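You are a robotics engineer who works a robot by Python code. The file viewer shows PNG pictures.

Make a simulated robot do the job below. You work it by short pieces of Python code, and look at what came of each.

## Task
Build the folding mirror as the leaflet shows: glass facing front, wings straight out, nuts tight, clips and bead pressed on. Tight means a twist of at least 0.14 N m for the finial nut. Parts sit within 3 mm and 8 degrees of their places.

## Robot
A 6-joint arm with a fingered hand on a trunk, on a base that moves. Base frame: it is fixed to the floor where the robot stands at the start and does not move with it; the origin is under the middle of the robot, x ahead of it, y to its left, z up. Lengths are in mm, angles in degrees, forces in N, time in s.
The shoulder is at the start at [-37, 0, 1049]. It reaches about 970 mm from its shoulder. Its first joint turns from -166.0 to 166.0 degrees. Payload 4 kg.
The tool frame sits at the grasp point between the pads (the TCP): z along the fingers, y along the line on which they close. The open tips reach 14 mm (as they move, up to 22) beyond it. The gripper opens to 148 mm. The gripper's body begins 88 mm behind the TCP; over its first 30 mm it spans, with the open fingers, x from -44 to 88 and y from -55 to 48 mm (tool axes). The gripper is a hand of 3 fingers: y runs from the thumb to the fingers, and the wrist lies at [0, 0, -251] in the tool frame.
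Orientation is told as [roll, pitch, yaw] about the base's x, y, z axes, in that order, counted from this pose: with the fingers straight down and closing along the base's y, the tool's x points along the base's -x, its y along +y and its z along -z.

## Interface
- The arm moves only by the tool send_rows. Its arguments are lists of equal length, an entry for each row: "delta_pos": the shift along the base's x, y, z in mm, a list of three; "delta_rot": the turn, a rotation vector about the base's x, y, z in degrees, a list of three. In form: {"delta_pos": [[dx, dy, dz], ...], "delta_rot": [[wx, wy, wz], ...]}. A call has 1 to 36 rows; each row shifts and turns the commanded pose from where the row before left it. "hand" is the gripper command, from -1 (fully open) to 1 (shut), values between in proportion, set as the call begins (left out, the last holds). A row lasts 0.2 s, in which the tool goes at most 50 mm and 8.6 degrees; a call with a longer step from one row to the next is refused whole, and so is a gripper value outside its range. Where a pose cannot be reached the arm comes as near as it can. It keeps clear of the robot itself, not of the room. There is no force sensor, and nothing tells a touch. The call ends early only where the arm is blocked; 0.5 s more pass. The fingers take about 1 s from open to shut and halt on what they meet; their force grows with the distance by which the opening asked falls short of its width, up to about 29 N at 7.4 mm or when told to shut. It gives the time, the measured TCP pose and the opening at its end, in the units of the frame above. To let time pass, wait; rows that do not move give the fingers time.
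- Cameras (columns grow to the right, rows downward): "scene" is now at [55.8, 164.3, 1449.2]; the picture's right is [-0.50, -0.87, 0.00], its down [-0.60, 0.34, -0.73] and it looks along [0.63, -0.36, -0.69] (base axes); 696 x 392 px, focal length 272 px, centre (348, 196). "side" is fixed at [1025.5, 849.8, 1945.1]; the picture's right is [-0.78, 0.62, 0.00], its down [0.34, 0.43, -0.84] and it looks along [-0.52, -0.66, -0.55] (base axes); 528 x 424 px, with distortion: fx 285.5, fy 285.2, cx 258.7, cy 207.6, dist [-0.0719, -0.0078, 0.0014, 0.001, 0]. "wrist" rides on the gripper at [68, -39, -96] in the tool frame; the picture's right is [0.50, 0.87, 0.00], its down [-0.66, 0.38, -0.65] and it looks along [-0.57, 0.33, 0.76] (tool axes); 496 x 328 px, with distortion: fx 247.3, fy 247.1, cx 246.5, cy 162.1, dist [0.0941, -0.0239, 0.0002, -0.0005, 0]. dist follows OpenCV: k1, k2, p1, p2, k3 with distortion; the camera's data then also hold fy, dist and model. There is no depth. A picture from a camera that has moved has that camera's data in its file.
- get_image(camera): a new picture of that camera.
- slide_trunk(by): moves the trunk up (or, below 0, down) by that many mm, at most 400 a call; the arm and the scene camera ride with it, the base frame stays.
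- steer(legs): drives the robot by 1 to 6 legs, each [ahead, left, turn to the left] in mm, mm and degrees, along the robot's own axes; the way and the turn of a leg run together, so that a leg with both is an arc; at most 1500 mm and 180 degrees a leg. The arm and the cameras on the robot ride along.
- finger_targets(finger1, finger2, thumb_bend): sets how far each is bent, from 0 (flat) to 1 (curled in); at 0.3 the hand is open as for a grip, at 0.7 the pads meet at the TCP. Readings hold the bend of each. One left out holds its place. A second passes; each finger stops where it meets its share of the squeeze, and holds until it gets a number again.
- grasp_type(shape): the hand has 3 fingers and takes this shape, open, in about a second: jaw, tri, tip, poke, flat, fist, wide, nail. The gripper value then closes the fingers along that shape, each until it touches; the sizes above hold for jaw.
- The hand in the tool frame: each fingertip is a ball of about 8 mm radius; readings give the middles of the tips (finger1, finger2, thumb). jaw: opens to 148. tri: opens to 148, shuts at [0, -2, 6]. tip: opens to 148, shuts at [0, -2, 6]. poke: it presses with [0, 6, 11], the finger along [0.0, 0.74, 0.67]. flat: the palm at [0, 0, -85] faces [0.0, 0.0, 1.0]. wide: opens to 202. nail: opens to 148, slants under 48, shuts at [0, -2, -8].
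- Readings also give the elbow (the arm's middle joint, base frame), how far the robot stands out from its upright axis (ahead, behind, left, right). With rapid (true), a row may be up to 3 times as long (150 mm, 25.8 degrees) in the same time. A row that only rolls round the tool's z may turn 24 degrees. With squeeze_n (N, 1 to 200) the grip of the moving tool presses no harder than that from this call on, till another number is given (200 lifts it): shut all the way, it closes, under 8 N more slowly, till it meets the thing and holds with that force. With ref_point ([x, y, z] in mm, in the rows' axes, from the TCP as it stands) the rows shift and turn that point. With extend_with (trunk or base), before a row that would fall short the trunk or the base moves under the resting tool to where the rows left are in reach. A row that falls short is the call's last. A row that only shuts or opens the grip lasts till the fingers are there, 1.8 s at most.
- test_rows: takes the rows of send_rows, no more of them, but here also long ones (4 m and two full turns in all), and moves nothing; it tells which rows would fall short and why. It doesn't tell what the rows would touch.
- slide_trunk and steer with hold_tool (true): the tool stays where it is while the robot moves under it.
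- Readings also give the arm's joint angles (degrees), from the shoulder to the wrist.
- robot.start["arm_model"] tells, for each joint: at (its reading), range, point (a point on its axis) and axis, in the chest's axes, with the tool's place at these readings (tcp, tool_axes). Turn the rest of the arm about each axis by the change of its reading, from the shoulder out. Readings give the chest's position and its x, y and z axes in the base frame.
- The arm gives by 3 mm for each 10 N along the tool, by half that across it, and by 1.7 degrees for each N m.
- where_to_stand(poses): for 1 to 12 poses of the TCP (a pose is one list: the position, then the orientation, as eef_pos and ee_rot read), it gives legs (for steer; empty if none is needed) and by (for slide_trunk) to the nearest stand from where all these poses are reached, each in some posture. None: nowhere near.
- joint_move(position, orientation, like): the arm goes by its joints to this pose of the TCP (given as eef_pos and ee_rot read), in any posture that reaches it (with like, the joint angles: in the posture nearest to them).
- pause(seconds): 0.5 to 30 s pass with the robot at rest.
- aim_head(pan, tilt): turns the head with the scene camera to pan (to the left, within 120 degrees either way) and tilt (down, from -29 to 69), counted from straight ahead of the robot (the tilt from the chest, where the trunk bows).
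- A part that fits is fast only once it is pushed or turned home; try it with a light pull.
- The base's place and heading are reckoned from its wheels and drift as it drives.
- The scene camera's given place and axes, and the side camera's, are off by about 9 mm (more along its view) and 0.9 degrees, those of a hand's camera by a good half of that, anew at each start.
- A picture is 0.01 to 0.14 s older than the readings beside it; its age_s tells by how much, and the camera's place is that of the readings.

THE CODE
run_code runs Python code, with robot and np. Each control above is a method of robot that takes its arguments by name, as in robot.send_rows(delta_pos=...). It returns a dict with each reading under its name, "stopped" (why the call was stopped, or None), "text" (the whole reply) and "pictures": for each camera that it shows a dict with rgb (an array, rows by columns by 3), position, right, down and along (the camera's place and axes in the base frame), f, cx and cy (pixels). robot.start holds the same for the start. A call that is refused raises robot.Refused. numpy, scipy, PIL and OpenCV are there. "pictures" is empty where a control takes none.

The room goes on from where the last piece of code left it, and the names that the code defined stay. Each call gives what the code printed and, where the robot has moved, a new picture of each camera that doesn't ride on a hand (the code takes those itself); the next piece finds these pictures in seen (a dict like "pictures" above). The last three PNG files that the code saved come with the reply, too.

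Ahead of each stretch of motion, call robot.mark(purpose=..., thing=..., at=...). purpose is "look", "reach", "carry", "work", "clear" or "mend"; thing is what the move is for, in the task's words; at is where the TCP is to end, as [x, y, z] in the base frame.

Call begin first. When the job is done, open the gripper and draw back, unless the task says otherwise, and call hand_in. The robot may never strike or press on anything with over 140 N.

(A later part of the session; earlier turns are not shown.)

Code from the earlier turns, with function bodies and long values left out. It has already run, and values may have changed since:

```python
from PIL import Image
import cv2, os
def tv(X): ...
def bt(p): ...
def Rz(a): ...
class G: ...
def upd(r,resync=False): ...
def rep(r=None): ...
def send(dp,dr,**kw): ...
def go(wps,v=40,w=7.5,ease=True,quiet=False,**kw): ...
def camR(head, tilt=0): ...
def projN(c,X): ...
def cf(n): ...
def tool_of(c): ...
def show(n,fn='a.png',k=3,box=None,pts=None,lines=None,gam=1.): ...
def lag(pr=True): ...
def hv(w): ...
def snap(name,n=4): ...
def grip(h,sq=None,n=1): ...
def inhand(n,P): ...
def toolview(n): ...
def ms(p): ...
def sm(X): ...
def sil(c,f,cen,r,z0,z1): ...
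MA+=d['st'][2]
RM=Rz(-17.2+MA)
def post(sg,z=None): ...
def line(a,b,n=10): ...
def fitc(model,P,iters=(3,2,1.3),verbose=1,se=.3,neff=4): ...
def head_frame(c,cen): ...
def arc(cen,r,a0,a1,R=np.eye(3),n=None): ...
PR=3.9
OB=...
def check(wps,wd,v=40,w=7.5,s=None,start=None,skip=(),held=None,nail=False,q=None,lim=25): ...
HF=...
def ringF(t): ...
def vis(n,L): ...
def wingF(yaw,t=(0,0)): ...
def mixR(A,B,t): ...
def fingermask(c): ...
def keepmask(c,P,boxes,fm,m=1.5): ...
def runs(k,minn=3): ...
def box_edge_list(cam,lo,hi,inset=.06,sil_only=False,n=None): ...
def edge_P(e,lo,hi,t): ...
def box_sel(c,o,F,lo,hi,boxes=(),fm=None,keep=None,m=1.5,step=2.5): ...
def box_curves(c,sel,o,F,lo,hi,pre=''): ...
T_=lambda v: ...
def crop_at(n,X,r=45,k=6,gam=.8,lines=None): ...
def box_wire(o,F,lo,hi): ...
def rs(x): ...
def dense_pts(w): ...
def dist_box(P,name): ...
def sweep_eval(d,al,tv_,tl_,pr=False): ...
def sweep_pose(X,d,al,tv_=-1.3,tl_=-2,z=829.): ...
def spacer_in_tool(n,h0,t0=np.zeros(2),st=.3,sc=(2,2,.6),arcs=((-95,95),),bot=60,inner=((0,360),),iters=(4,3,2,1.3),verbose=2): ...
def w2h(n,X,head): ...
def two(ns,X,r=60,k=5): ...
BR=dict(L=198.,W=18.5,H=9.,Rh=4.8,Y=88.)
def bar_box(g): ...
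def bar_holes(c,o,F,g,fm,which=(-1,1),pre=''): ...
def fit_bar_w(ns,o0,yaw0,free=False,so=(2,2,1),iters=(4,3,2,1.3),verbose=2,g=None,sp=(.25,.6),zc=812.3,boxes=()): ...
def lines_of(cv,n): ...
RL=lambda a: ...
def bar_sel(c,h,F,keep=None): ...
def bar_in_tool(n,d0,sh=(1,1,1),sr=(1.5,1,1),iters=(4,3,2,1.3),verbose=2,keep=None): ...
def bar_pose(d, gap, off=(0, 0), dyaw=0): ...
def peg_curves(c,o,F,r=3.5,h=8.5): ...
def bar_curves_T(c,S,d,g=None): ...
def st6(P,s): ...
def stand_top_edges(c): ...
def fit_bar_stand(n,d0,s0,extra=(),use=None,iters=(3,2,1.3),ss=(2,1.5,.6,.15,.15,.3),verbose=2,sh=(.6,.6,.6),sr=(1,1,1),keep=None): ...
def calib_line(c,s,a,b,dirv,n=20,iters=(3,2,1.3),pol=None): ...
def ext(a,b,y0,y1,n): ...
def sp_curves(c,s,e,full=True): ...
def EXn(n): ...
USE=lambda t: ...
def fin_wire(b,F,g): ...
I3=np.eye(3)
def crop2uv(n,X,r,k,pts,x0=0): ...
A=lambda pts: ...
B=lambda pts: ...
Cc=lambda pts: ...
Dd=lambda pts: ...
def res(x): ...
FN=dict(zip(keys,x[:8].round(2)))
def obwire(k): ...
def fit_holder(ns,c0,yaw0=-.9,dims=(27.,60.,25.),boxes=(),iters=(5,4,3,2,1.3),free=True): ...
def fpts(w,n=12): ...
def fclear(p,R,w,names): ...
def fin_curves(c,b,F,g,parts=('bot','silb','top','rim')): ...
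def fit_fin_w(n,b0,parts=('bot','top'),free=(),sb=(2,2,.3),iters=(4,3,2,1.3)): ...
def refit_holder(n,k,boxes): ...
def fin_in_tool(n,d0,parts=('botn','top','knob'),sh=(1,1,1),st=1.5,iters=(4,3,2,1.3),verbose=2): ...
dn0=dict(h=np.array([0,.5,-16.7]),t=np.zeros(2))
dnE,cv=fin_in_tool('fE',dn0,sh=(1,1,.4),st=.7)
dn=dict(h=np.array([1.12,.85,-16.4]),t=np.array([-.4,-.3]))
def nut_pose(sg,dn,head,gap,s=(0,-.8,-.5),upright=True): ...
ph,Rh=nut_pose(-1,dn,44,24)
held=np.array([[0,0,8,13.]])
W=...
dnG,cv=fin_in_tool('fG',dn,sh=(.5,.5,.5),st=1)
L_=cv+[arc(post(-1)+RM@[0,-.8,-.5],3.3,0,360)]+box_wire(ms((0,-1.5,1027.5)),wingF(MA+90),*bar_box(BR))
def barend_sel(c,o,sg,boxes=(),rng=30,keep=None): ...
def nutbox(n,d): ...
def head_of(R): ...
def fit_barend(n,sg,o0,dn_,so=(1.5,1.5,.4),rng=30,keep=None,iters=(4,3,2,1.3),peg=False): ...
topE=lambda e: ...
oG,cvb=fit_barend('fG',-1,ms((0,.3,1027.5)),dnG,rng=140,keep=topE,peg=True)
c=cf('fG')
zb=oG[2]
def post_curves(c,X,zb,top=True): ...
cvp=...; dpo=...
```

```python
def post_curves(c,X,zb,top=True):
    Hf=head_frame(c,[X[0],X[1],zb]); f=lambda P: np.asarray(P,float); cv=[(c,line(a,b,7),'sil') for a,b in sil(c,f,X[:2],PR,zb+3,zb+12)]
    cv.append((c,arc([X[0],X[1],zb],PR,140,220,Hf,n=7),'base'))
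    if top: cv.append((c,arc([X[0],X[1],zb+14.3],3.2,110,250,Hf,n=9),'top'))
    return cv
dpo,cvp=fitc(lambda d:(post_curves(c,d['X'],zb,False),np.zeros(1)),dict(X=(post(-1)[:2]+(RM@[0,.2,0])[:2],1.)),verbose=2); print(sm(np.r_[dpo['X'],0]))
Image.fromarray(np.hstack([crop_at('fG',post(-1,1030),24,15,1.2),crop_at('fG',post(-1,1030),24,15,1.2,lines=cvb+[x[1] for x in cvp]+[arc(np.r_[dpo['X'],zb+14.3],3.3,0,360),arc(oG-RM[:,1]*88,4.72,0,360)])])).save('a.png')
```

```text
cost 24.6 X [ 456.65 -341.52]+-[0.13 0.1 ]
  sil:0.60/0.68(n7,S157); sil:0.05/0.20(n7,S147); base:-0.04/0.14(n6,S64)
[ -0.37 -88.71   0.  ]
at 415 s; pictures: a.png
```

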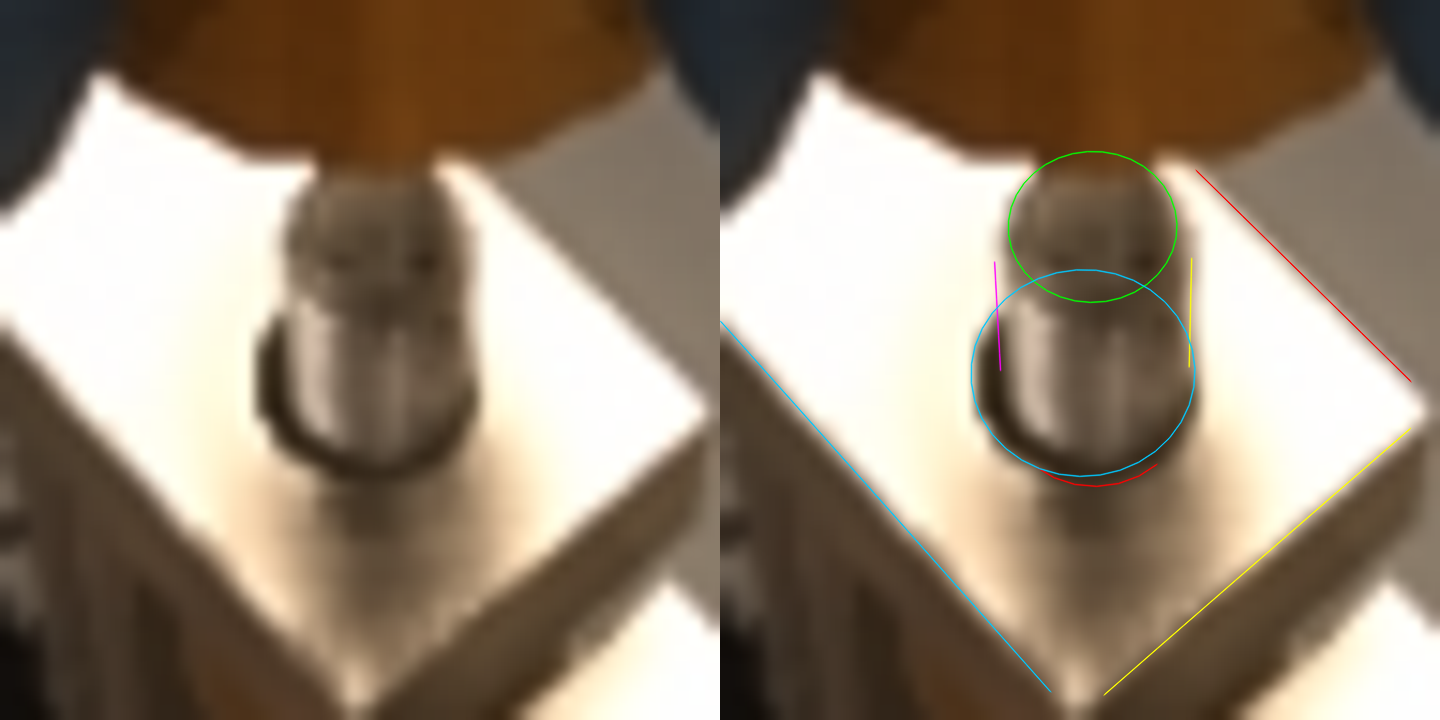

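```python
PO_={-1:np.array([.25,-88.7,14.3])}   # post top from the bar's top centre
dn=dict(h=np.array([1.16,.75,-16.25]),t=np.array([-.2,0]))
def nut_off(n,sg,o,dn_):
    pT,RT=tool_of(n); off=(pT+RT@(HF@dn_['h'])-o)@RM-PO_[sg]; print('nut mouth - post top',off,'tool lean',np.degrees(-RT[:,2]@RM)[:2]); return off
off=nut_off('fG',-1,oG,dn)
mv=RM@np.array([-off[0],-off[1],-off[2]+2.])
go([(G.p+mv*[1,1,.6],None),(G.p+mv,None)],v=8)
snap('fH'); lag()
oH,cvb=fit_barend('fH',-1,oG,dn,rng=140,keep=topE,peg=True); off=nut_off('fH',-1,oH,dn)
dnH,cv=fin_in_tool('fH',dn,sh=(.5,.5,.5),st=1)
show('fH','a.png',k=5,gam=.8,box=(110,70,330,280),lines=cvb+cv)
```

```text
nut mouth - post top [ 0.54  0.18 23.22] tool lean [-0.04 -0.26]
t 416.3 stop None | tcp [ 537.88 -194.54 1060.  ] cmd [ 536.82 -192.86 1060.78] rot [0.2, -0.1, -2.8] w 21.5 q [54.1, 12.9, 0.0, 116.1, 5.3, 48.6, -162.0]
true [ 538.04 -194.1  1060.58] lag [ 1.22 -1.24 -0.21] rot lag [0.26 0.   0.2 ]
cost 16.6 o [ 489.59 -259.31 1028.32]+-[0.12 0.12 0.22]
  x:-y+z:0.14/0.15(n72,S144); x:+y+z:-0.14/0.23(n10,S100); x:+y+z:-0.22/0.22(n62,S117); y:+z-x:0.05/0.05(n13,S95); pegbase:0.07/0.08(n11,S133); pegsil:-0.10/0.10(n5,S147); pegsil:0.27/0.27(n4,S89)
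bar top centre [   0.13   -0.15 1028.32]
nut mouth - post top [ 0.47 -1.24  1.71] tool lean [ 0.02 -0.26]
cost 16.1 h [  1.13   0.72 -16.02]+-[0.22 0.3  0.39] | t [0.23 0.56]+-[0.64 0.5 ]
  bot:-0.06/0.15(n8,S32); top:0.00/0.25(n17,S109); knob:-0.29/0.55(n11,S48)
at 416 s; pictures: scene, side, a.png
```

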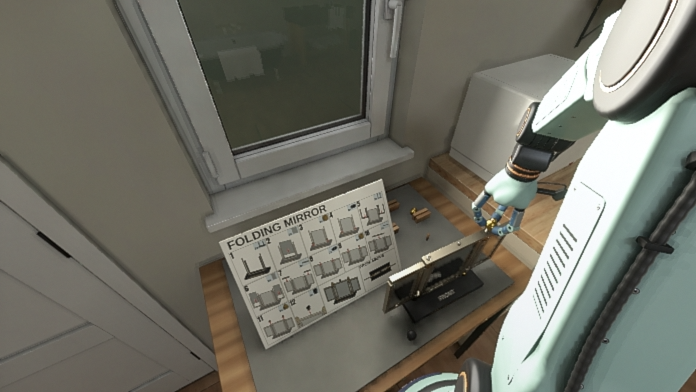

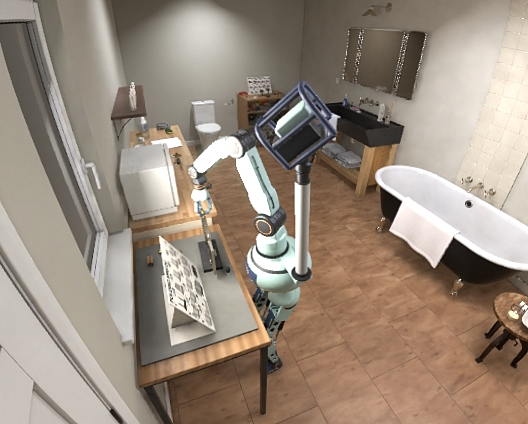

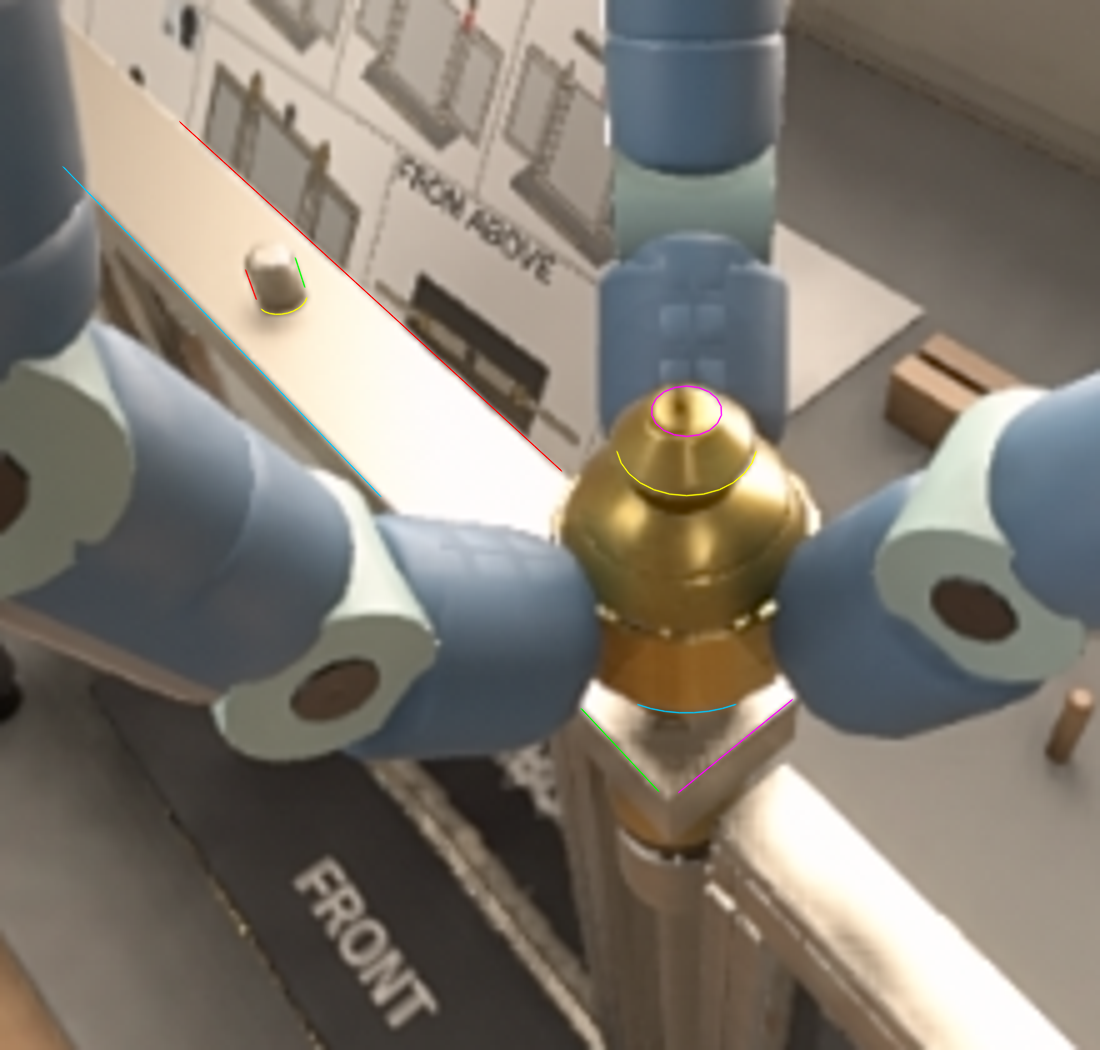

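```python
go([(G.p+RM@np.array([-off[0],-off[1],-1.]),None)],v=1.5)
snap('fI'); lag()
oI,cvb=fit_barend('fI',-1,oH,dn,rng=140,keep=topE,peg=True); off=nut_off('fI',-1,oI,dn)
```

```text
t 417.0 stop None | tcp [ 537.02 -192.09 1059.4 ] cmd [ 536.44 -191.59 1059.78] rot [0.2, -0.1, -2.8] w 21.5 q [54.0, 12.8, 0.0, 116.5, 5.3, 48.2, -162.0]
true [ 536.84 -191.58 1059.36] lag [ 0.39  0.01 -0.42] rot lag [0.23 0.01 0.17]
cost 11.6 o [ 489.47 -258.5  1028.38]+-[0.12 0.11 0.21]
  x:-y+z:0.07/0.15(n71,S154); x:+y+z:0.12/0.22(n11,S91); x:+y+z:-0.24/0.24(n61,S129); y:+z-x:0.04/0.10(n12,S59); pegbase:-0.02/0.09(n11,S134); pegsil:-0.08/0.08(n5,S138); pegsil:0.16/0.16(n3,S130)
bar top centre [  -0.27    0.56 1028.38]
nut mouth - post top [-0.51  0.47  0.44] tool lean [ 0.03 -0.23]
at 417 s; pictures: scene, side
```

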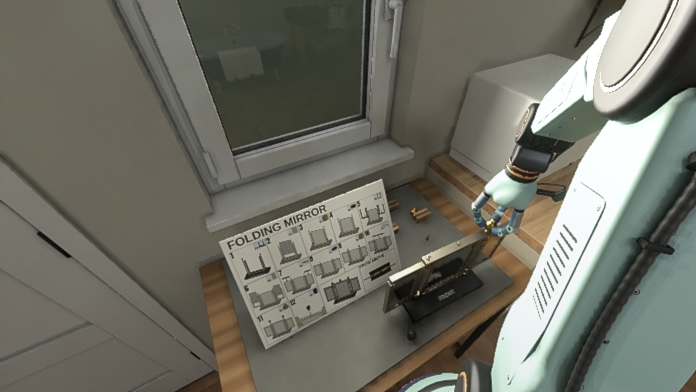

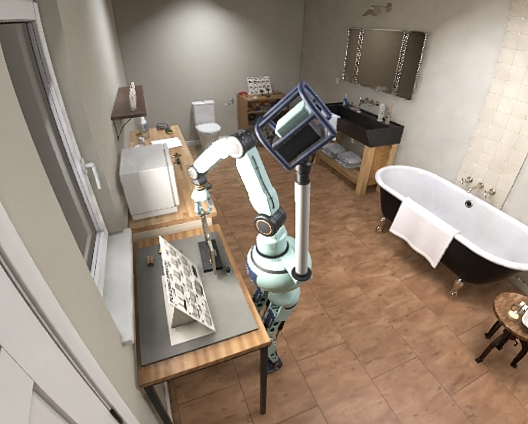

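```python
def nstate(n,sg,o0,dn0,peg=True,rng=140,vb=1):
    snap(n); e=lag(); 
    c=cf(n); sel=barend_sel(c,o0,sg,nutbox(n,dn0),rng,topE); F=wingF(MA+90)
    pg=peg and keepmask(c,np.array([o0+[0,0,4]]),nutbox(n,dn0),fingermask(c))[0]
    d,cv=fitc(lambda d:(box_curves(c,sel,d['o'],F,*bar_box(BR))+(peg_curves(c,d['o'],F) if pg else []),np.zeros(1)),dict(o=(o0,np.array([1.5,1.5,.4]))),iters=(4,3,2,1.3),verbose=0); print('bar',sm(d['o']))
    dn1,cvn=fin_in_tool(n,dn0,sh=(.7,.7,.8),st=1,verbose=vb); off=nut_off(n,sg,d['o'],dn1)
    return d['o'],dn1,off,[x[1] for x in cv]+cvn
go([(G.p+RM@np.array([.2,-.1,-4.]),None)],v=1.5)
oJ,dnJ,off,L_=nstate('fJ',-1,oI,dn)
show('fJ','a.png',k=5,gam=.8,box=(110,70,330,280),lines=L_)
```

```text
t 418.4 stop None | tcp [ 537.34 -191.78 1055.2 ] cmd [ 536.63 -191.71 1055.78] rot [0.3, -0.1, -2.8] w 20.2 q [54.1, 13.2, 0.0, 116.6, 5.4, 47.9, -162.2]
true [ 537.09 -191.74 1056.07] lag [ 0.46 -0.03  0.29] rot lag [ 0.32 -0.03  0.2 ]
bar [   0.25    0.46 1028.15]
cost 41.2 h [ -0.45  -0.09 -18.07]+-[0.33 0.34 0.63] | t [ 0.61 -1.3 ]+-[0.71 0.54]
nut mouth - post top [-1.18 -1.31 -4.46] tool lean [-0.01 -0.32]
at 418 s; pictures: scene, side, a.png
```

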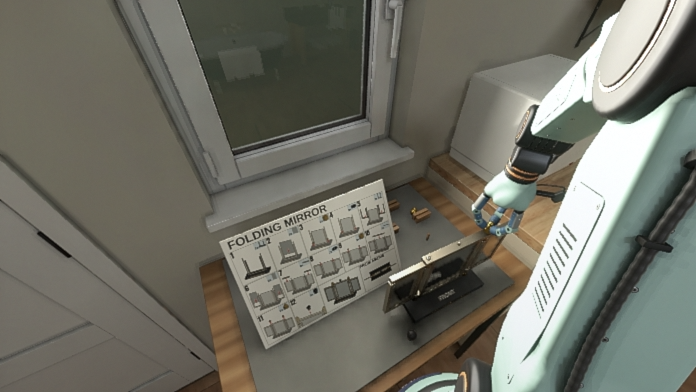

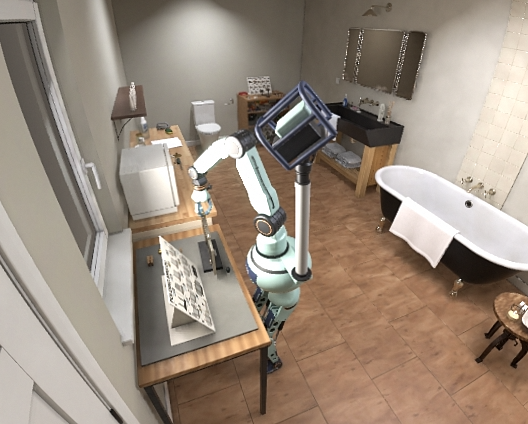

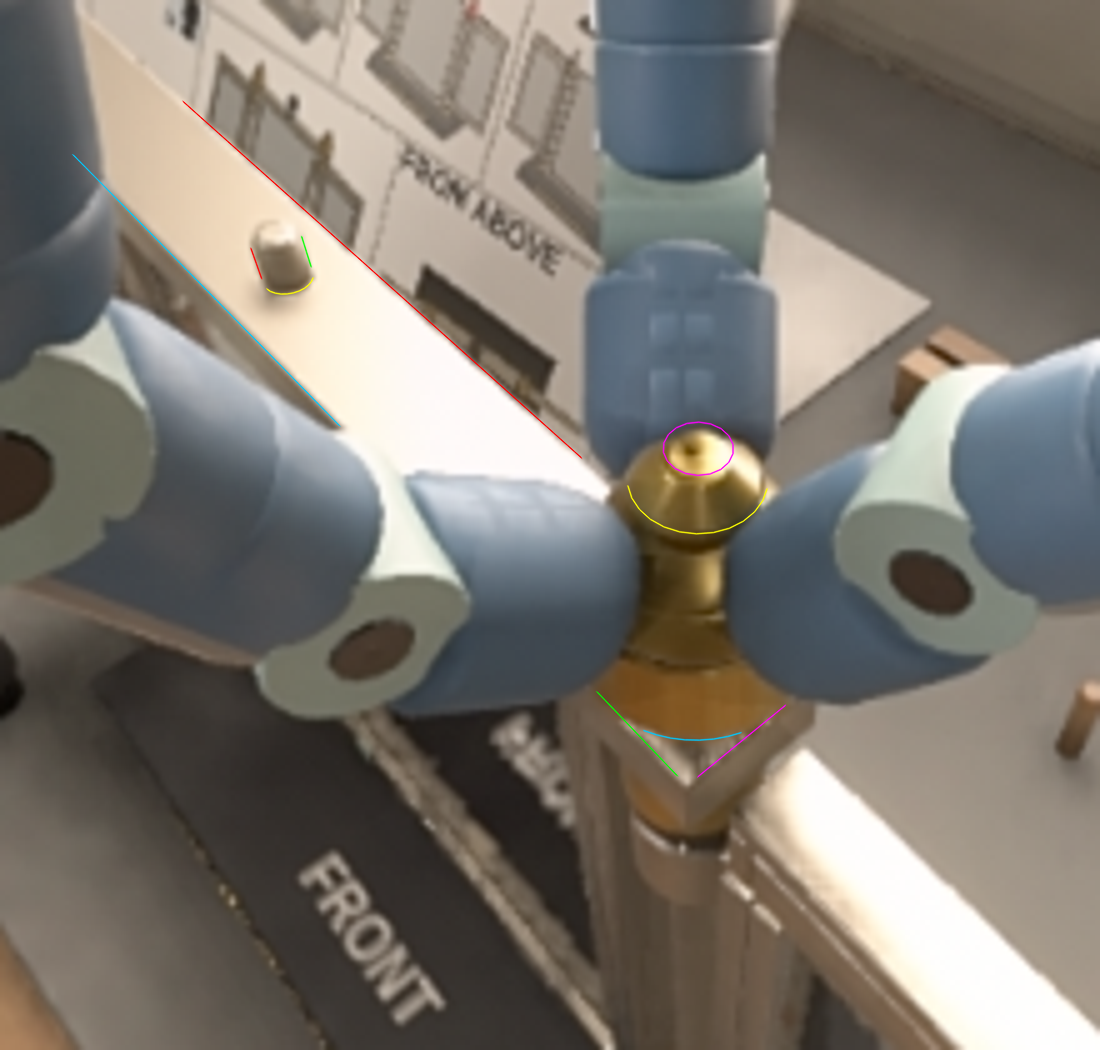

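```python
r=robot.get_image(camera='wrist'); print({k:v for k,v in r.items() if k not in('pictures','text')})
snap('fJ2',5)
d0=dict(h=np.array([0,0,-20.]),t=np.zeros(2))
dnJ,cv=fin_in_tool('fJ2',d0,sh=(.5,.5,2),st=.7,iters=(5,4,3,2,1.3)); nut_off('fJ2',-1,oJ,dnJ)
Image.fromarray(np.hstack([crop_at('fJ2',post(-1,1048),45,8,.8),crop_at('fJ2',post(-1,1048),45,8,.8,lines=cv)])).save('a.png')
```

```text
{'stopped': None, 'taken': ''}
cost 27.8 h [  0.58  -0.38 -20.66]+-[0.33 0.27 0.6 ] | t [ 0.12 -0.41]+-[0.55 0.54]
  bot:0.13/0.58(n6,S36); top:0.38/0.38(n18,S125); knob:-0.00/0.55(n11,S28)
nut mouth - post top [-0.29 -0.71 -7.04] tool lean [-0.01 -0.32]
at 418 s; pictures: a.png
```

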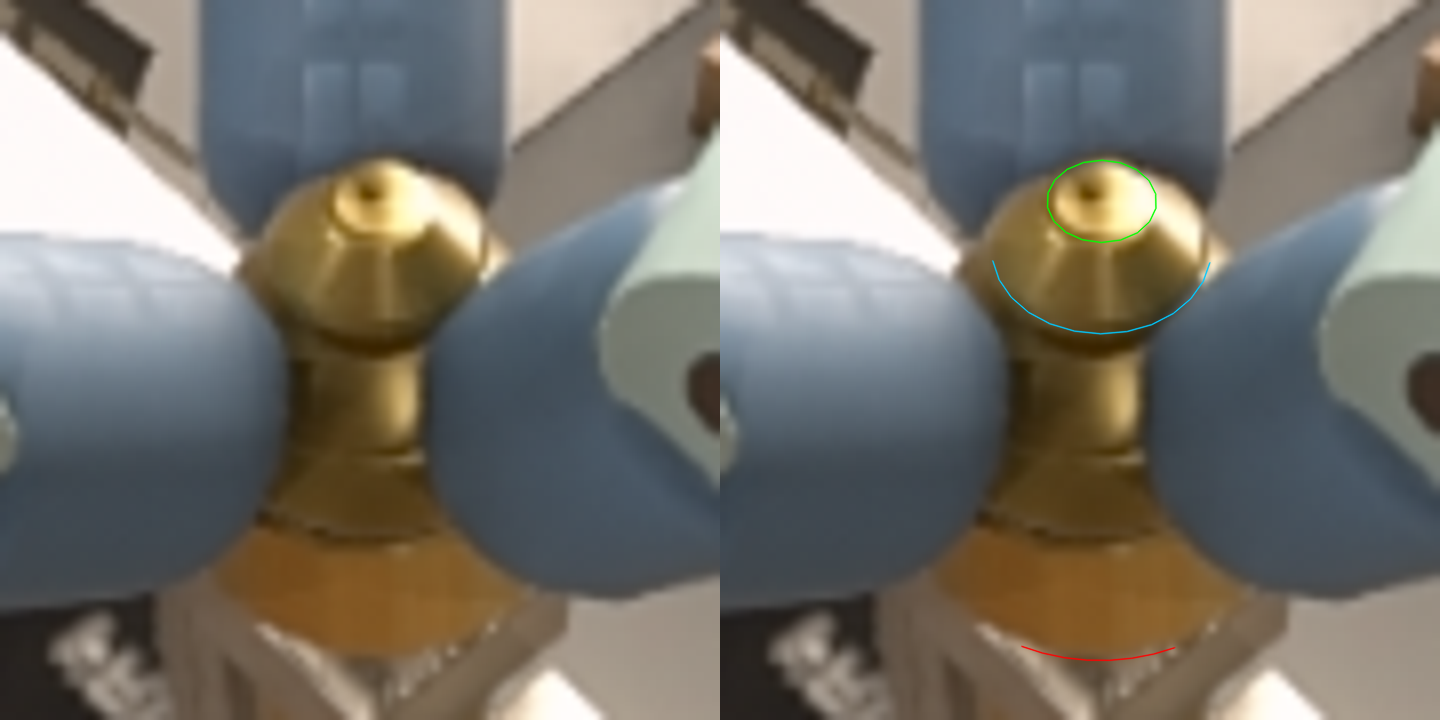

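```python
def axis_off(n,sg,o):
    pT,RT=tool_of(n); off=(pT+RT@[0,0,5.]-o)@RM-PO_[sg]; print('tips centre - post top',off); return off
a=axis_off('fJ2',-1,oJ)
robot.mark(purpose='work',thing='finial nut',at=post(-1,1043).tolist())
mv=RM@np.array([-a[0],-a[1],0])+[0,0,1047.6-G.p[2]]
send([[0,0,0],[0,0,0],mv*.3,mv*.4,mv*.3],[[0,0,0]]*5,hand=hv(32)); rep(); print(G.s['fingertips'])
oK,dnK,off,L_=nstate('fK',-1,oJ,dict(h=np.array([0,0,-12.3]),t=np.zeros(2))); a=axis_off('fK',-1,oK)
show('fK','a.png',k=5,gam=.8,box=(110,70,330,280),lines=L_)
```

```text
tips centre - post top [-0.96 -0.98  8.61]
t 420.4 stop None | tcp [ 536.46 -191.63 1048.8 ] cmd [ 537.66 -190.8  1047.6 ] rot [0.2, -0.1, -2.8] w 33.3 q [53.8, 13.8, 0.0, 117.3, 5.4, 46.5, -162.0]
[[20.1, 11.5, 6.0], [-20.7, 12.6, 4.8], [-0.2, -24.2, 5.9]]
true [ 536.13 -191.28 1048.4 ] lag [-1.53 -0.47  0.8 ] rot lag [ 0.18 -0.03  0.17]
bar [  -1.26   -0.16 1028.5 ]
cost 19.6 h [  0.31  -0.16 -12.96]+-[0.28 0.33 0.51] | t [ 0.66 -1.  ]+-[0.71 0.56]
nut mouth - post top [-0.12  0.17 -7.36] tool lean [-0.01 -0.18]
tips centre - post top [-0.45  0.02  0.6 ]
at 420 s; pictures: scene, side, a.png
```

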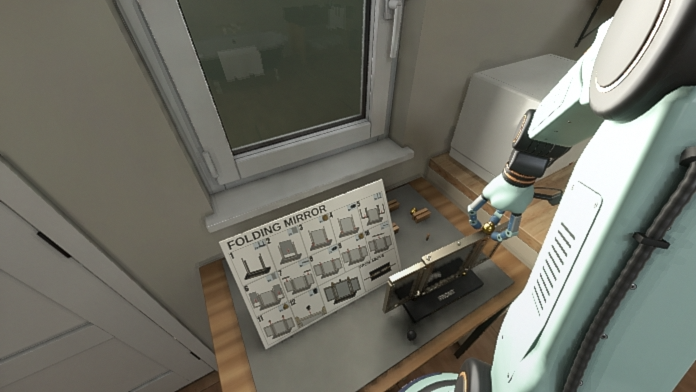

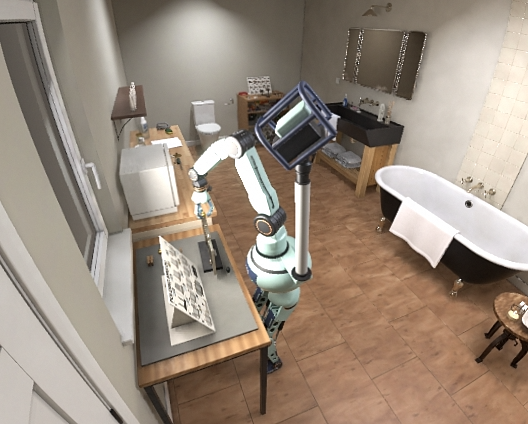

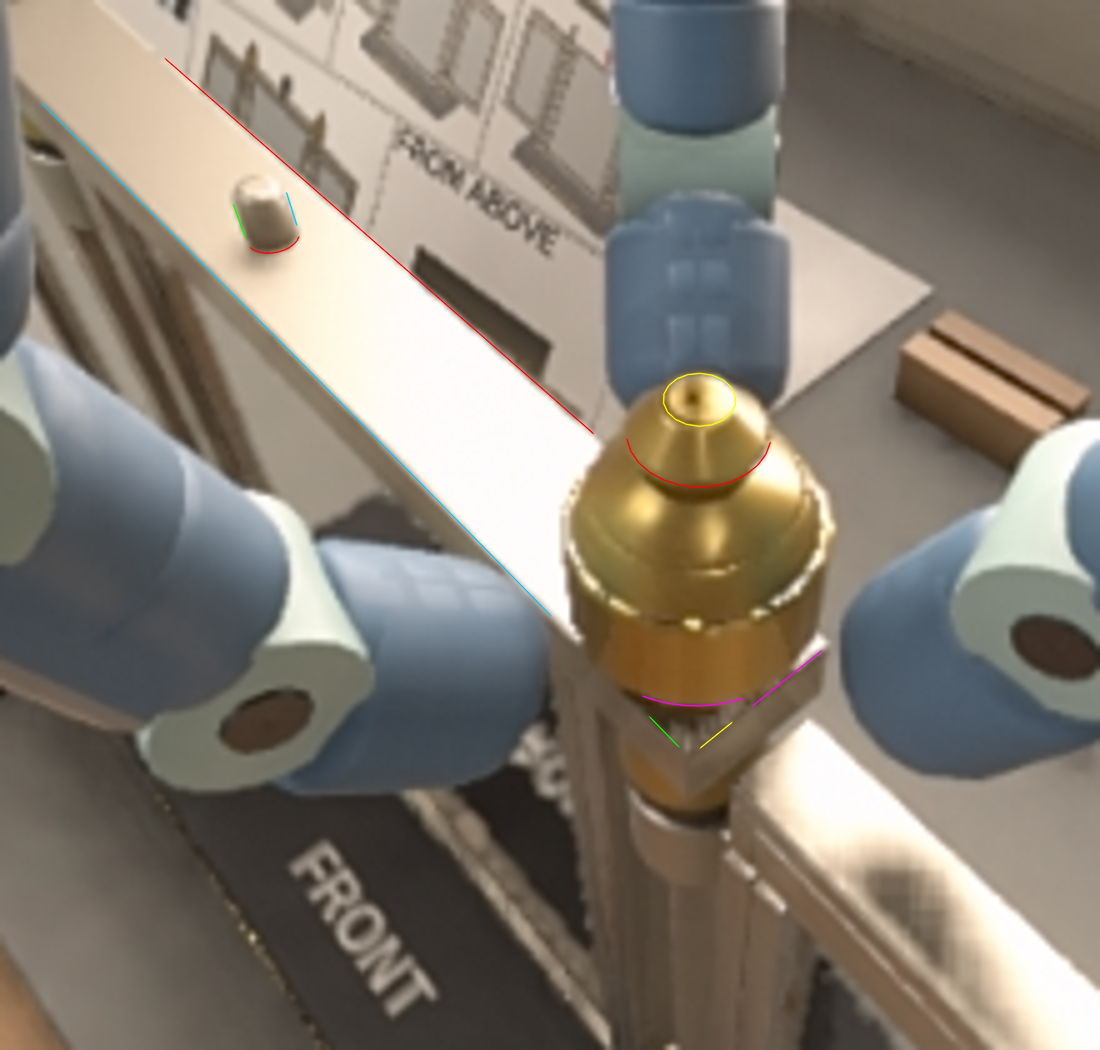

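```python
def roll_rows(ang,dz=0.,wmax=22.):
    a=abs(ang); n=max(1,int(np.ceil(a/wmax+(1.4 if a>30 else 0)))); wt=np.ones(n)
    if n>=4: wt[0]=wt[-1]=.4; wt[1]=wt[-2]=.85
    while a*wt.max()/wt.sum()>23.5: n+=1; wt=np.ones(n); wt[0]=wt[-1]=.4; wt[1]=wt[-2]=.85
    wt=wt/wt.sum(); ax=G.R[:,2]
    return np.outer(wt,[0,0,dz]),np.outer(wt*ang,ax)
dp,dr=roll_rows(330,-1.3,18); print(dr[:3],len(dr))
t_=robot.test_rows(delta_pos=dp.round(3).tolist(),delta_rot=dr.round(4).tolist()); print(t_['text'][:600])
grip(1,10)
send([[0,0,-.8]],[[0,0,0]]); lag()
try:
    send(dp,dr); rep(); print(G.s['fingertips'])
except robot.Refused as e: print('refused',e)
```

```text
[[ -0.     0.    -7.14]
 [ -0.     0.   -15.16]
 [ -0.     0.   -17.84]] 20
every row is in reach
fingertips at the last pose, as now bent (base frame): [[433.0, -340.0, 1040.0], [471.0, -321.0, 1041.0], [468.0, -363.0, 1040.0]]
t 421.5 stop None | tcp [ 536.52 -191.83 1048.6 ] cmd [ 537.66 -190.8  1047.6 ] rot [0.2, -0.1, -2.8] w 22.0 q [53.8, 13.8, 0.0, 117.3, 5.4, 46.5, -162.0]
[[15.6, 8.8, 5.6], [-15.9, 9.5, 5.2], [0.9, -18.3, 6.4]] [0.64, 0.65, 0.64]
true [ 536.52 -192.06 1047.49] lag [-1.14 -1.25  0.69] rot lag [ 0.16 -0.02  0.18]
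t 426.6 stop None | tcp [ 538.22 -190.88 1046.  ] cmd [ 537.66 -190.8  1045.5 ] rot [0.2, 0.0, 26.9] w 23.5 q [53.7, 14.0, 0.0, 117.4, 5.2, 46.0, 168.5]
[[16.4, 9.7, 4.9], [-14.7, 8.5, 4.8], [-0.2, -16.4, 4.8]]
at 427 s; pictures: scene, side
```

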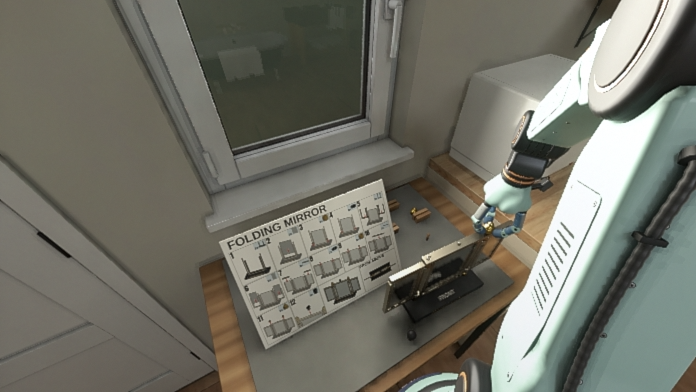

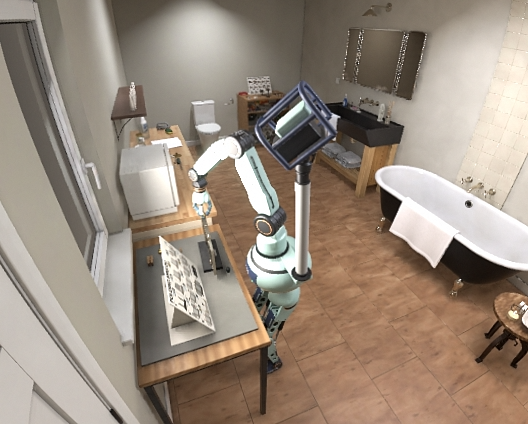

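```python
oL,dnL,off,L_=nstate('fL',-1,oK,dict(h=np.array([0,0,-12.3]),t=np.zeros(2))); a=axis_off('fL',-1,oL)
show('fL','a.png',k=5,gam=.8,box=(130,50,350,280),lines=L_)
Image.fromarray(np.hstack([crop_at(n,tool_of(n)[0]-[0,0,3],45,8,.8) for n in('fK','fL')])).save('b.png')
```

```text
true [ 537.86 -191.32 1045.99] lag [ 0.2  -0.51  0.49] rot lag [ 0.09  0.08 -0.14]
bar [  -0.27   -0.08 1028.81]
cost 20.5 h [  0.21  -0.28 -12.36]+-[0.3  0.37 0.51] | t [-0.4  -0.15]+-[0.75 0.55]
nut mouth - post top [ 0.6   0.18 -9.47] tool lean [ 0.09 -0.08]
tips centre - post top [ 0.29  0.02 -2.12]
at 427 s; pictures: a.png, b.png
```

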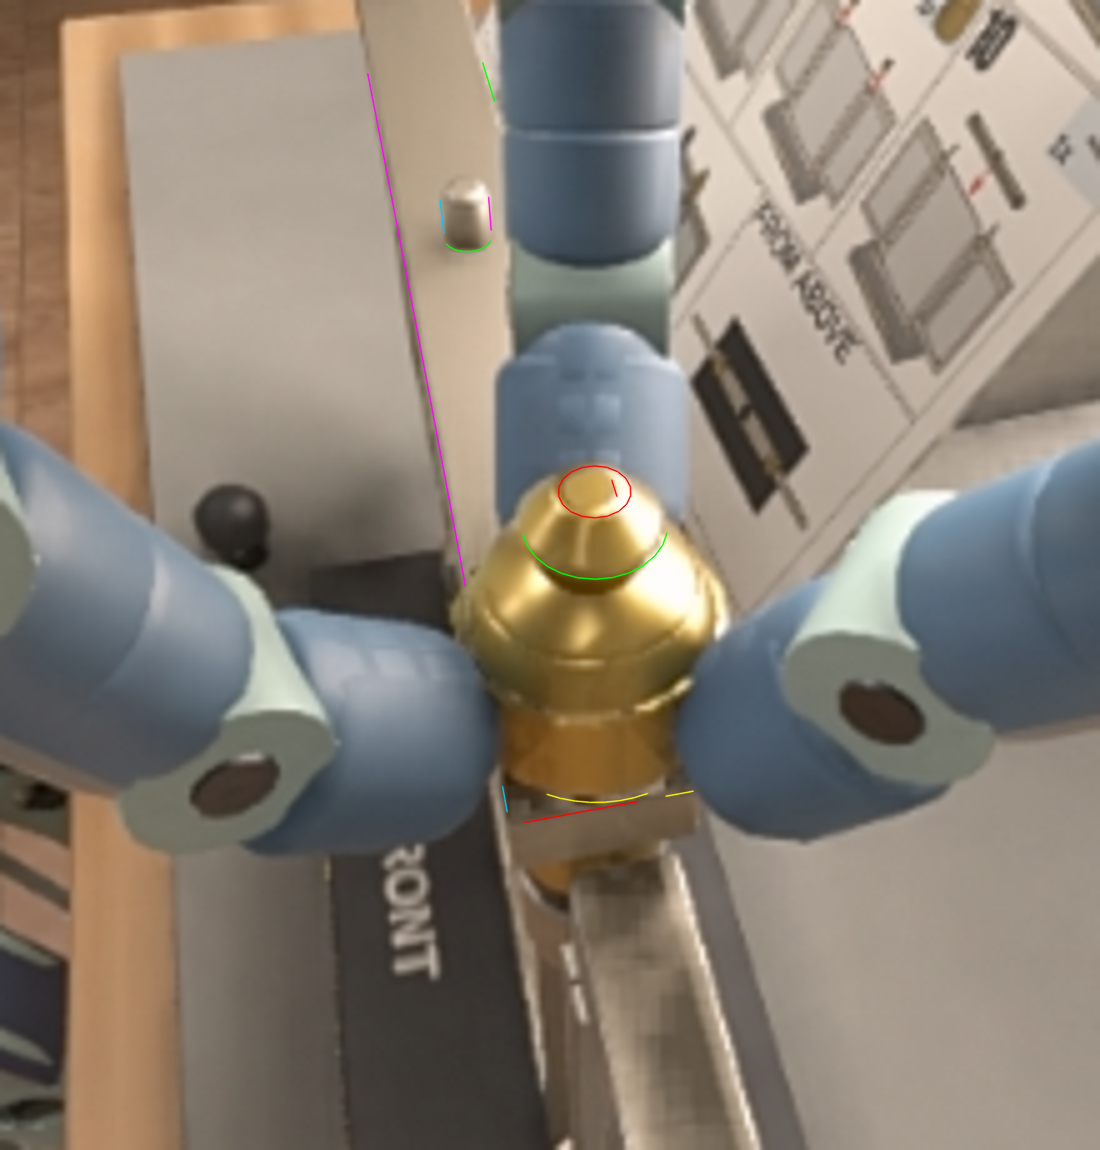

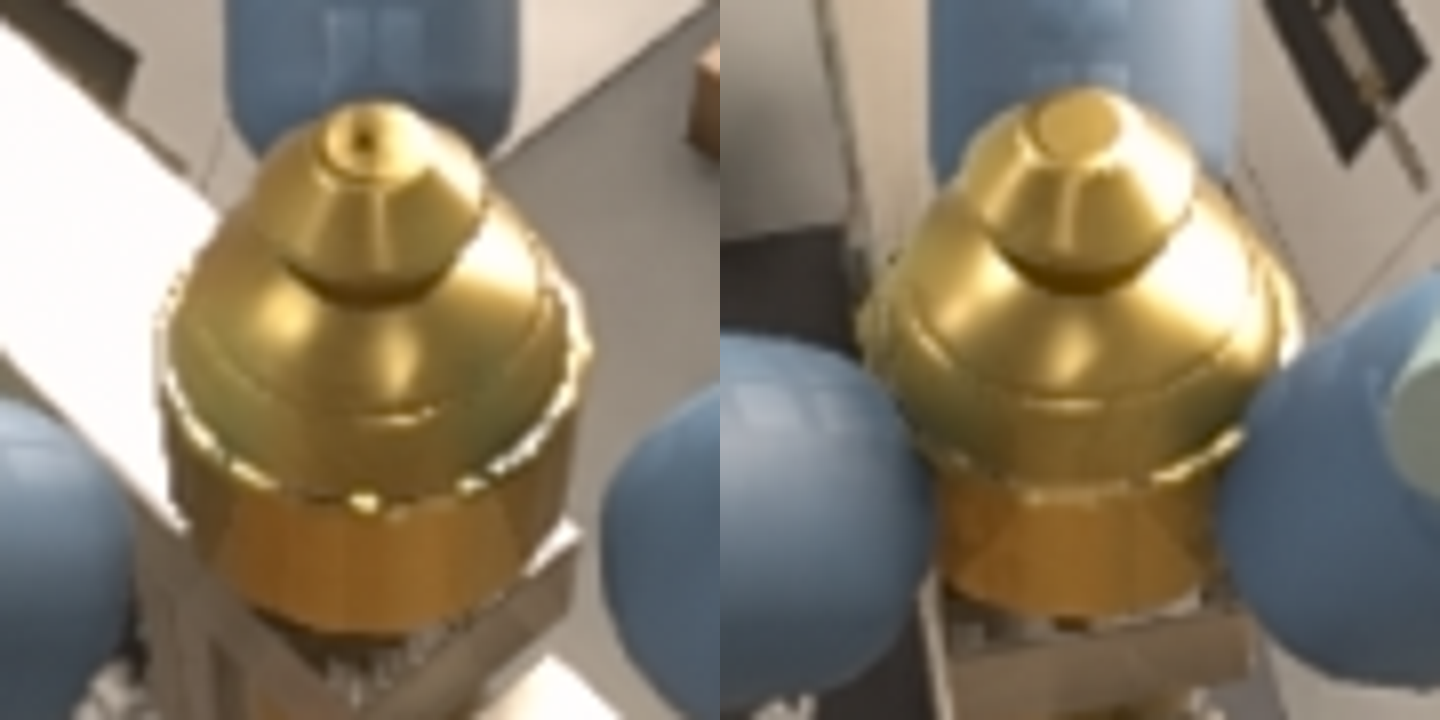

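```python
def rewind(ang,dz=0.,w=32,shift=(0,0)):
    dp,dr=roll_rows(-ang,dz,23.); dp=dp+np.outer(np.ones(len(dp))/len(dp),RM@[shift[0],shift[1],0])
    send(np.vstack([np.zeros((2,3)),dp]),np.vstack([np.zeros((2,3)),dr]),hand=hv(w)); rep()
rewind(330,0.)
oM,dnM,off,L_=nstate('fM',-1,oK,dict(h=np.array([0,0,-12.3]),t=np.zeros(2))); a=axis_off('fM',-1,oM)
Image.fromarray(np.hstack([crop_at(n,post(-1,1040),45,8,.8) for n in('fK','fM')])).save('b.png')
```

```text
t 431.3 stop None | tcp [ 539.1  -190.71 1044.3 ] cmd [ 537.66 -190.8  1045.5 ] rot [0.0, -0.1, -3.0] w 31.4 q [53.7, 14.1, 0.0, 117.6, 5.4, 45.7, -161.7]
true [ 538.19 -190.87 1044.46] lag [ 0.53 -0.06 -1.04] rot lag [ 0.03 -0.1  -0.04]
bar [   0.36    0.63 1028.23]
cost 20.4 h [  0.4   -0.34 -11.84]+-[0.31 0.37 0.5 ] | t [0.25 0.49]+-[0.76 0.59]
nut mouth - post top [ 0.49 -0.14 -9.91] tool lean [-0.09 -0.04]
tips centre - post top [-0.03 -0.22 -3.07]
at 431 s; pictures: scene, side, b.png
```

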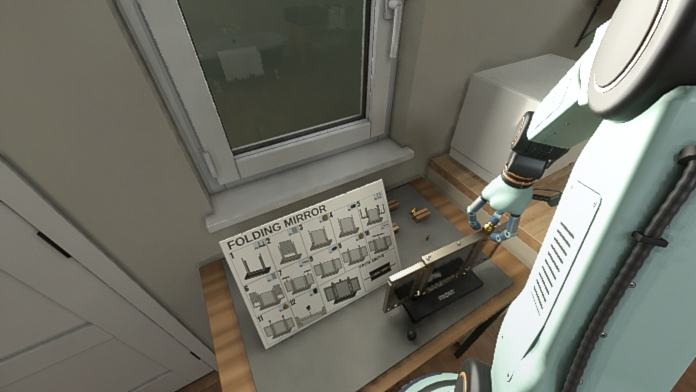

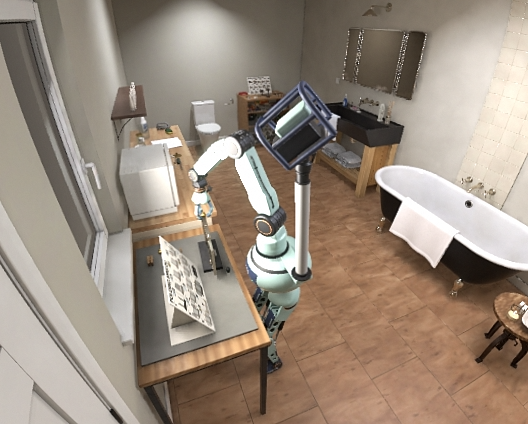

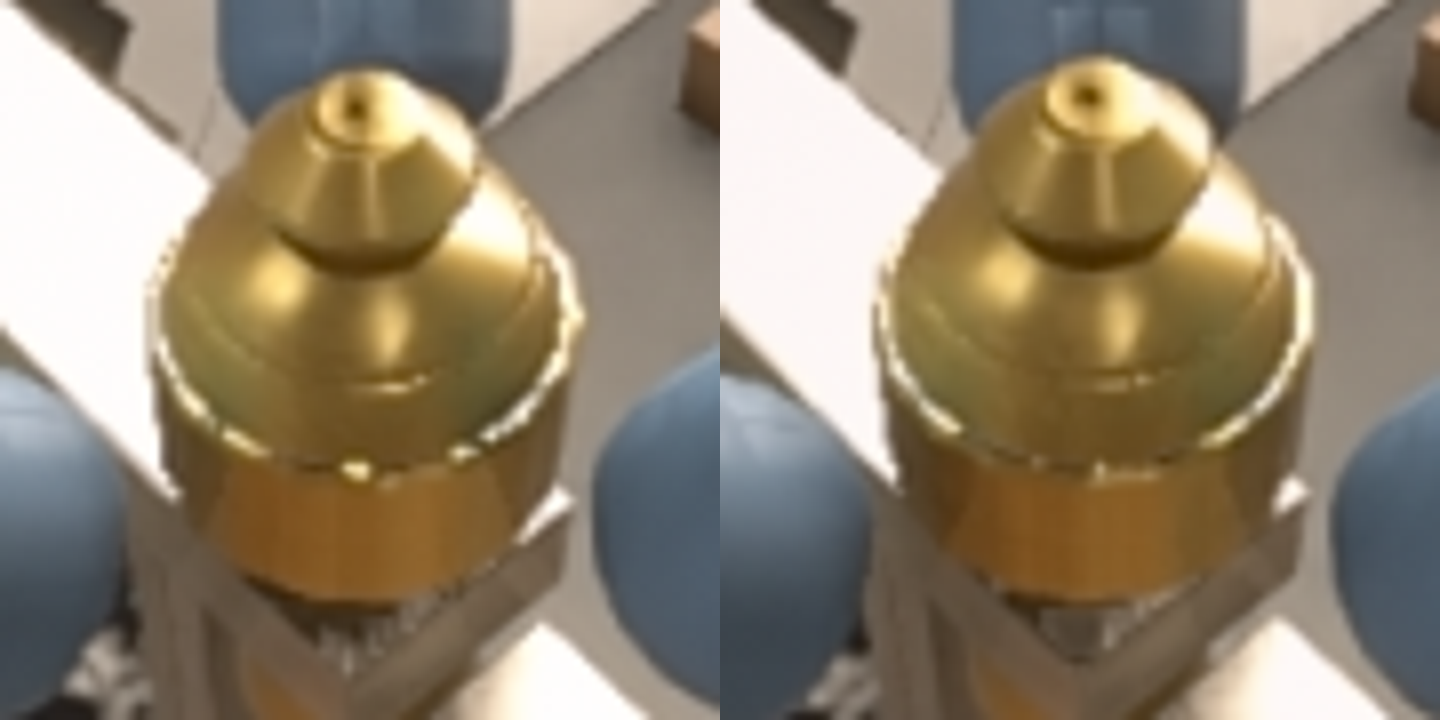

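```python
def plane_view(n,o,z,half=(26,26),s=14,cen=(0,-88)):
    c=cf(n); xs=np.arange(half[0],-half[0],-1/s); ys=np.arange(half[1],-half[1],-1/s); XX,YY=np.meshgrid(xs,ys,indexing='ij')
    P=o+np.stack([XX+cen[0],YY+cen[1],0*XX+z],-1).reshape(-1,3)@RM.T; uv=projN(c,P).astype(np.float32).reshape(*XX.shape,2)
    return cv2.remap(np.asarray(c['rgb'],np.float32),uv[...,0],uv[...,1],cv2.INTER_CUBIC).clip(0,255)
ims=[]
for n,o in (('fK',oK),('fM',oM)):
    im=(255*(plane_view(n,o,0)/255)**.75).astype(np.uint8).copy(); k=14; f=lambda x,y:(int((26-y)*k),int((26-x)*k))
    cv2.polylines(im,[np.array([f(10,26),f(10,-11),f(-10,-11),f(-10,26)])],False,(255,0,0),1); ims.append(im)
Image.fromarray(np.hstack(ims)).save('a.png')
def nut_z(n,sg,o,z0,parts=('botn','top','knob'),sxy=.15,verbose=1):
    c=cf(n); b0=o+RM@(PO_[sg]+[0,0,z0])
    d,cv=fitc(lambda d:(fin_curves(c,b0+RM@d['e'],I3,FN,parts),np.zeros(1)),dict(e=(np.zeros(3),np.array([sxy,sxy,3]))),iters=(4,3,2,1.3),verbose=verbose); print(n,'gap over bar',(14.3+z0+d['e'][2]).round(2)); return 14.3+z0+d['e'][2],[x[1] for x in cv]
for n,o in (('fJ2',oJ),('fK',oK),('fL',oL),('fM',oM)): nut_z(n,-1,o,-8.5)
```

```text
cost 26.9 e [ 0.19 -0.12  0.27]+-[0.12 0.12 0.24]
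fJ2 gap over bar 6.07
cost 21.8 e [ 0.15 -0.05  0.58]+-[0.11 0.12 0.2 ]
fK gap over bar 6.38
cost 26.1 e [ 0.12 -0.01 -0.71]+-[0.09 0.14 0.19]
fL gap over bar 5.09
cost 27.5 e [ 0.17 -0.19 -1.03]+-[0.12 0.12 0.2 ]
fM gap over bar 4.77
at 431 s; pictures: a.png
```

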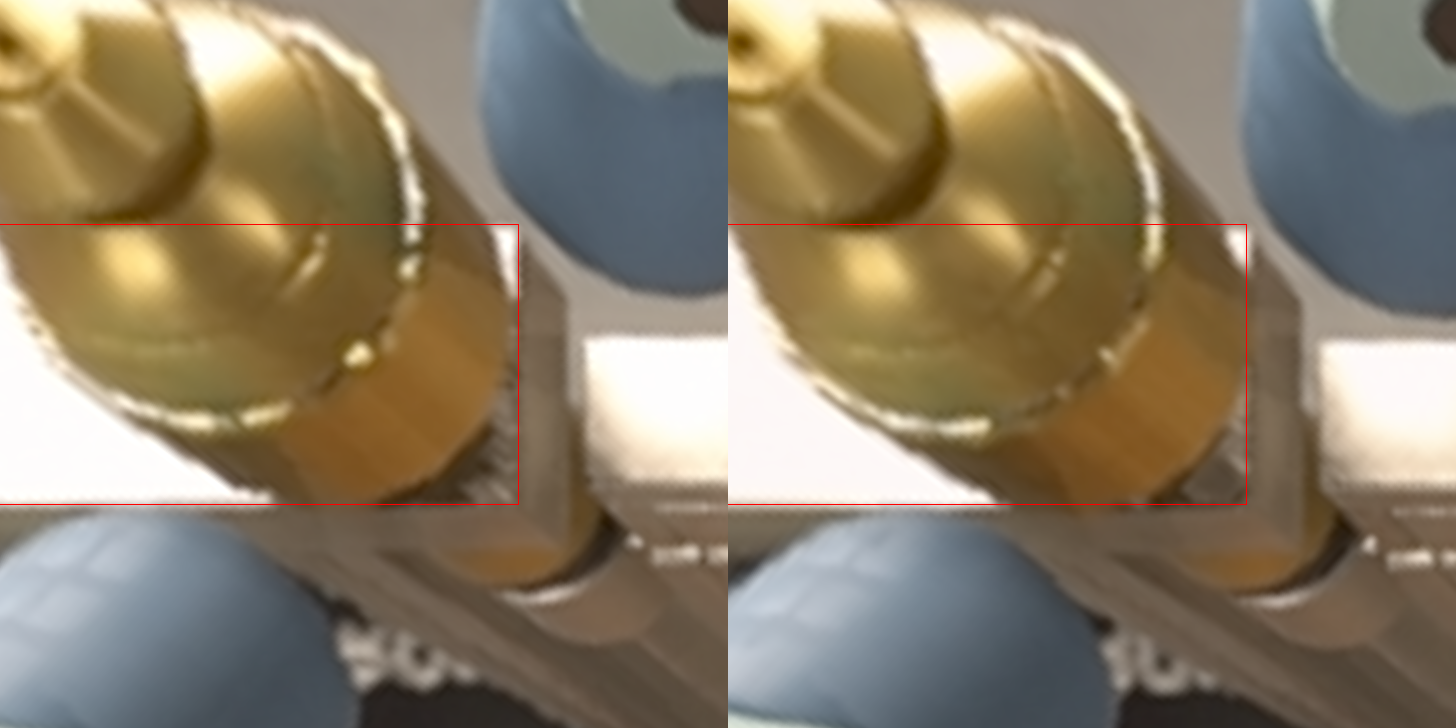

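```python
def stroke(ang,dz,sq,wmax=22.):
    dp,dr=roll_rows(ang,dz,wmax)
    upd(robot.send_rows(delta_pos=[[0,0,0]],delta_rot=[[0,0,0]],hand=1,squeeze_n=sq)); w0=G.s['gripper_width']
    send(dp,dr); rep(); print('w at grip',w0,G.s['fingertips']); lag()
for i,(n1,n2) in enumerate((('fN','fO'),('fP','fQ'))):
    stroke(330,-1.0,10); snap(n1)
    rewind(330,1.0)
    o_,dn_,off,L_=nstate(n2,-1,oM,dict(h=np.array([0,0,-12.5-1.4*(i+1)]),t=np.zeros(2)),vb=0); a=axis_off(n2,-1,o_); gap,cv=nut_z(n2,-1,o_,-11-1.4*i)
    if gap<3.0 and i==0: break
oQ=o_
Image.fromarray(np.hstack([crop_at(n,post(-1,1038),45,8,.8) for n in(n1,n2)])).save('b.png')
```

```text
t 436.1 stop None | tcp [ 538.77 -191.34 1042.9 ] cmd [ 537.66 -190.8  1044.5 ] rot [-0.1, -0.3, 27.0] w 20.8 q [53.8, 14.2, 0.0, 117.6, 5.7, 45.5, 167.9]
w at grip 21.9 [[17.2, 8.8, 4.5], [-15.2, 9.7, 5.7], [0.4, -16.9, 6.1]]
true [ 538.19 -191.47 1043.79] lag [ 0.52 -0.67 -0.71] rot lag [ 0.14 -0.27 -0.  ]
t 440.7 stop None | tcp [ 538.8  -190.07 1044.8 ] cmd [ 537.66 -190.8  1045.5 ] rot [0.3, 0.0, -2.9] w 30.5 q [53.6, 14.2, 0.0, 117.4, 5.1, 46.0, -161.5]
true [ 538.62 -190.75 1044.78] lag [ 0.96  0.06 -0.72] rot lag [0.2  0.15 0.1 ]
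bar [   1.08    1.9  1028.06]
nut mouth - post top [  0.16  -0.71 -10.52] tool lean [ 0.16 -0.19]
tips centre - post top [-0.35 -1.32 -2.59]
cost 26.7 e [ 0.24 -0.24 -0.22]+-[0.12 0.13 0.22]
fO gap over bar 3.08
t 445.9 stop None | tcp [ 537.91 -191.92 1042.5 ] cmd [ 537.66 -190.8  1044.5 ] rot [0.0, 0.0, 27.0] w 20.7 q [53.6, 14.2, 0.0, 117.8, 5.3, 45.3, 168.4]
w at grip 20.8 [[15.2, 7.9, 5.1], [-14.0, 7.9, 5.6], [1.0, -16.2, 4.9]]
true [ 537.87 -191.74 1043.37] lag [ 0.2  -0.94 -1.13] rot lag [ 0.01 -0.08  0.  ]
t 451.2 stop None | tcp [ 537.16 -189.85 1043.8 ] cmd [ 537.66 -190.8  1045.5 ] rot [0.0, 0.1, -2.9] w 31.0 q [53.6, 14.1, 0.0, 117.7, 5.1, 45.7, -161.5]
true [ 537.02 -190.07 1044.07] lag [-0.64  0.73 -1.43] rot lag [-0.05  0.13  0.06]
bar [  -0.26    0.99 1027.97]
nut mouth - post top [  0.37   0.17 -12.41] tool lean [0.12 0.06]
tips centre - post top [-0.66  0.12 -3.2 ]
cost 22.5 e [ 0.18 -0.15  0.69]+-[0.11 0.12 0.2 ]
fQ gap over bar 2.59
at 451 s; pictures: scene, side, b.png
```

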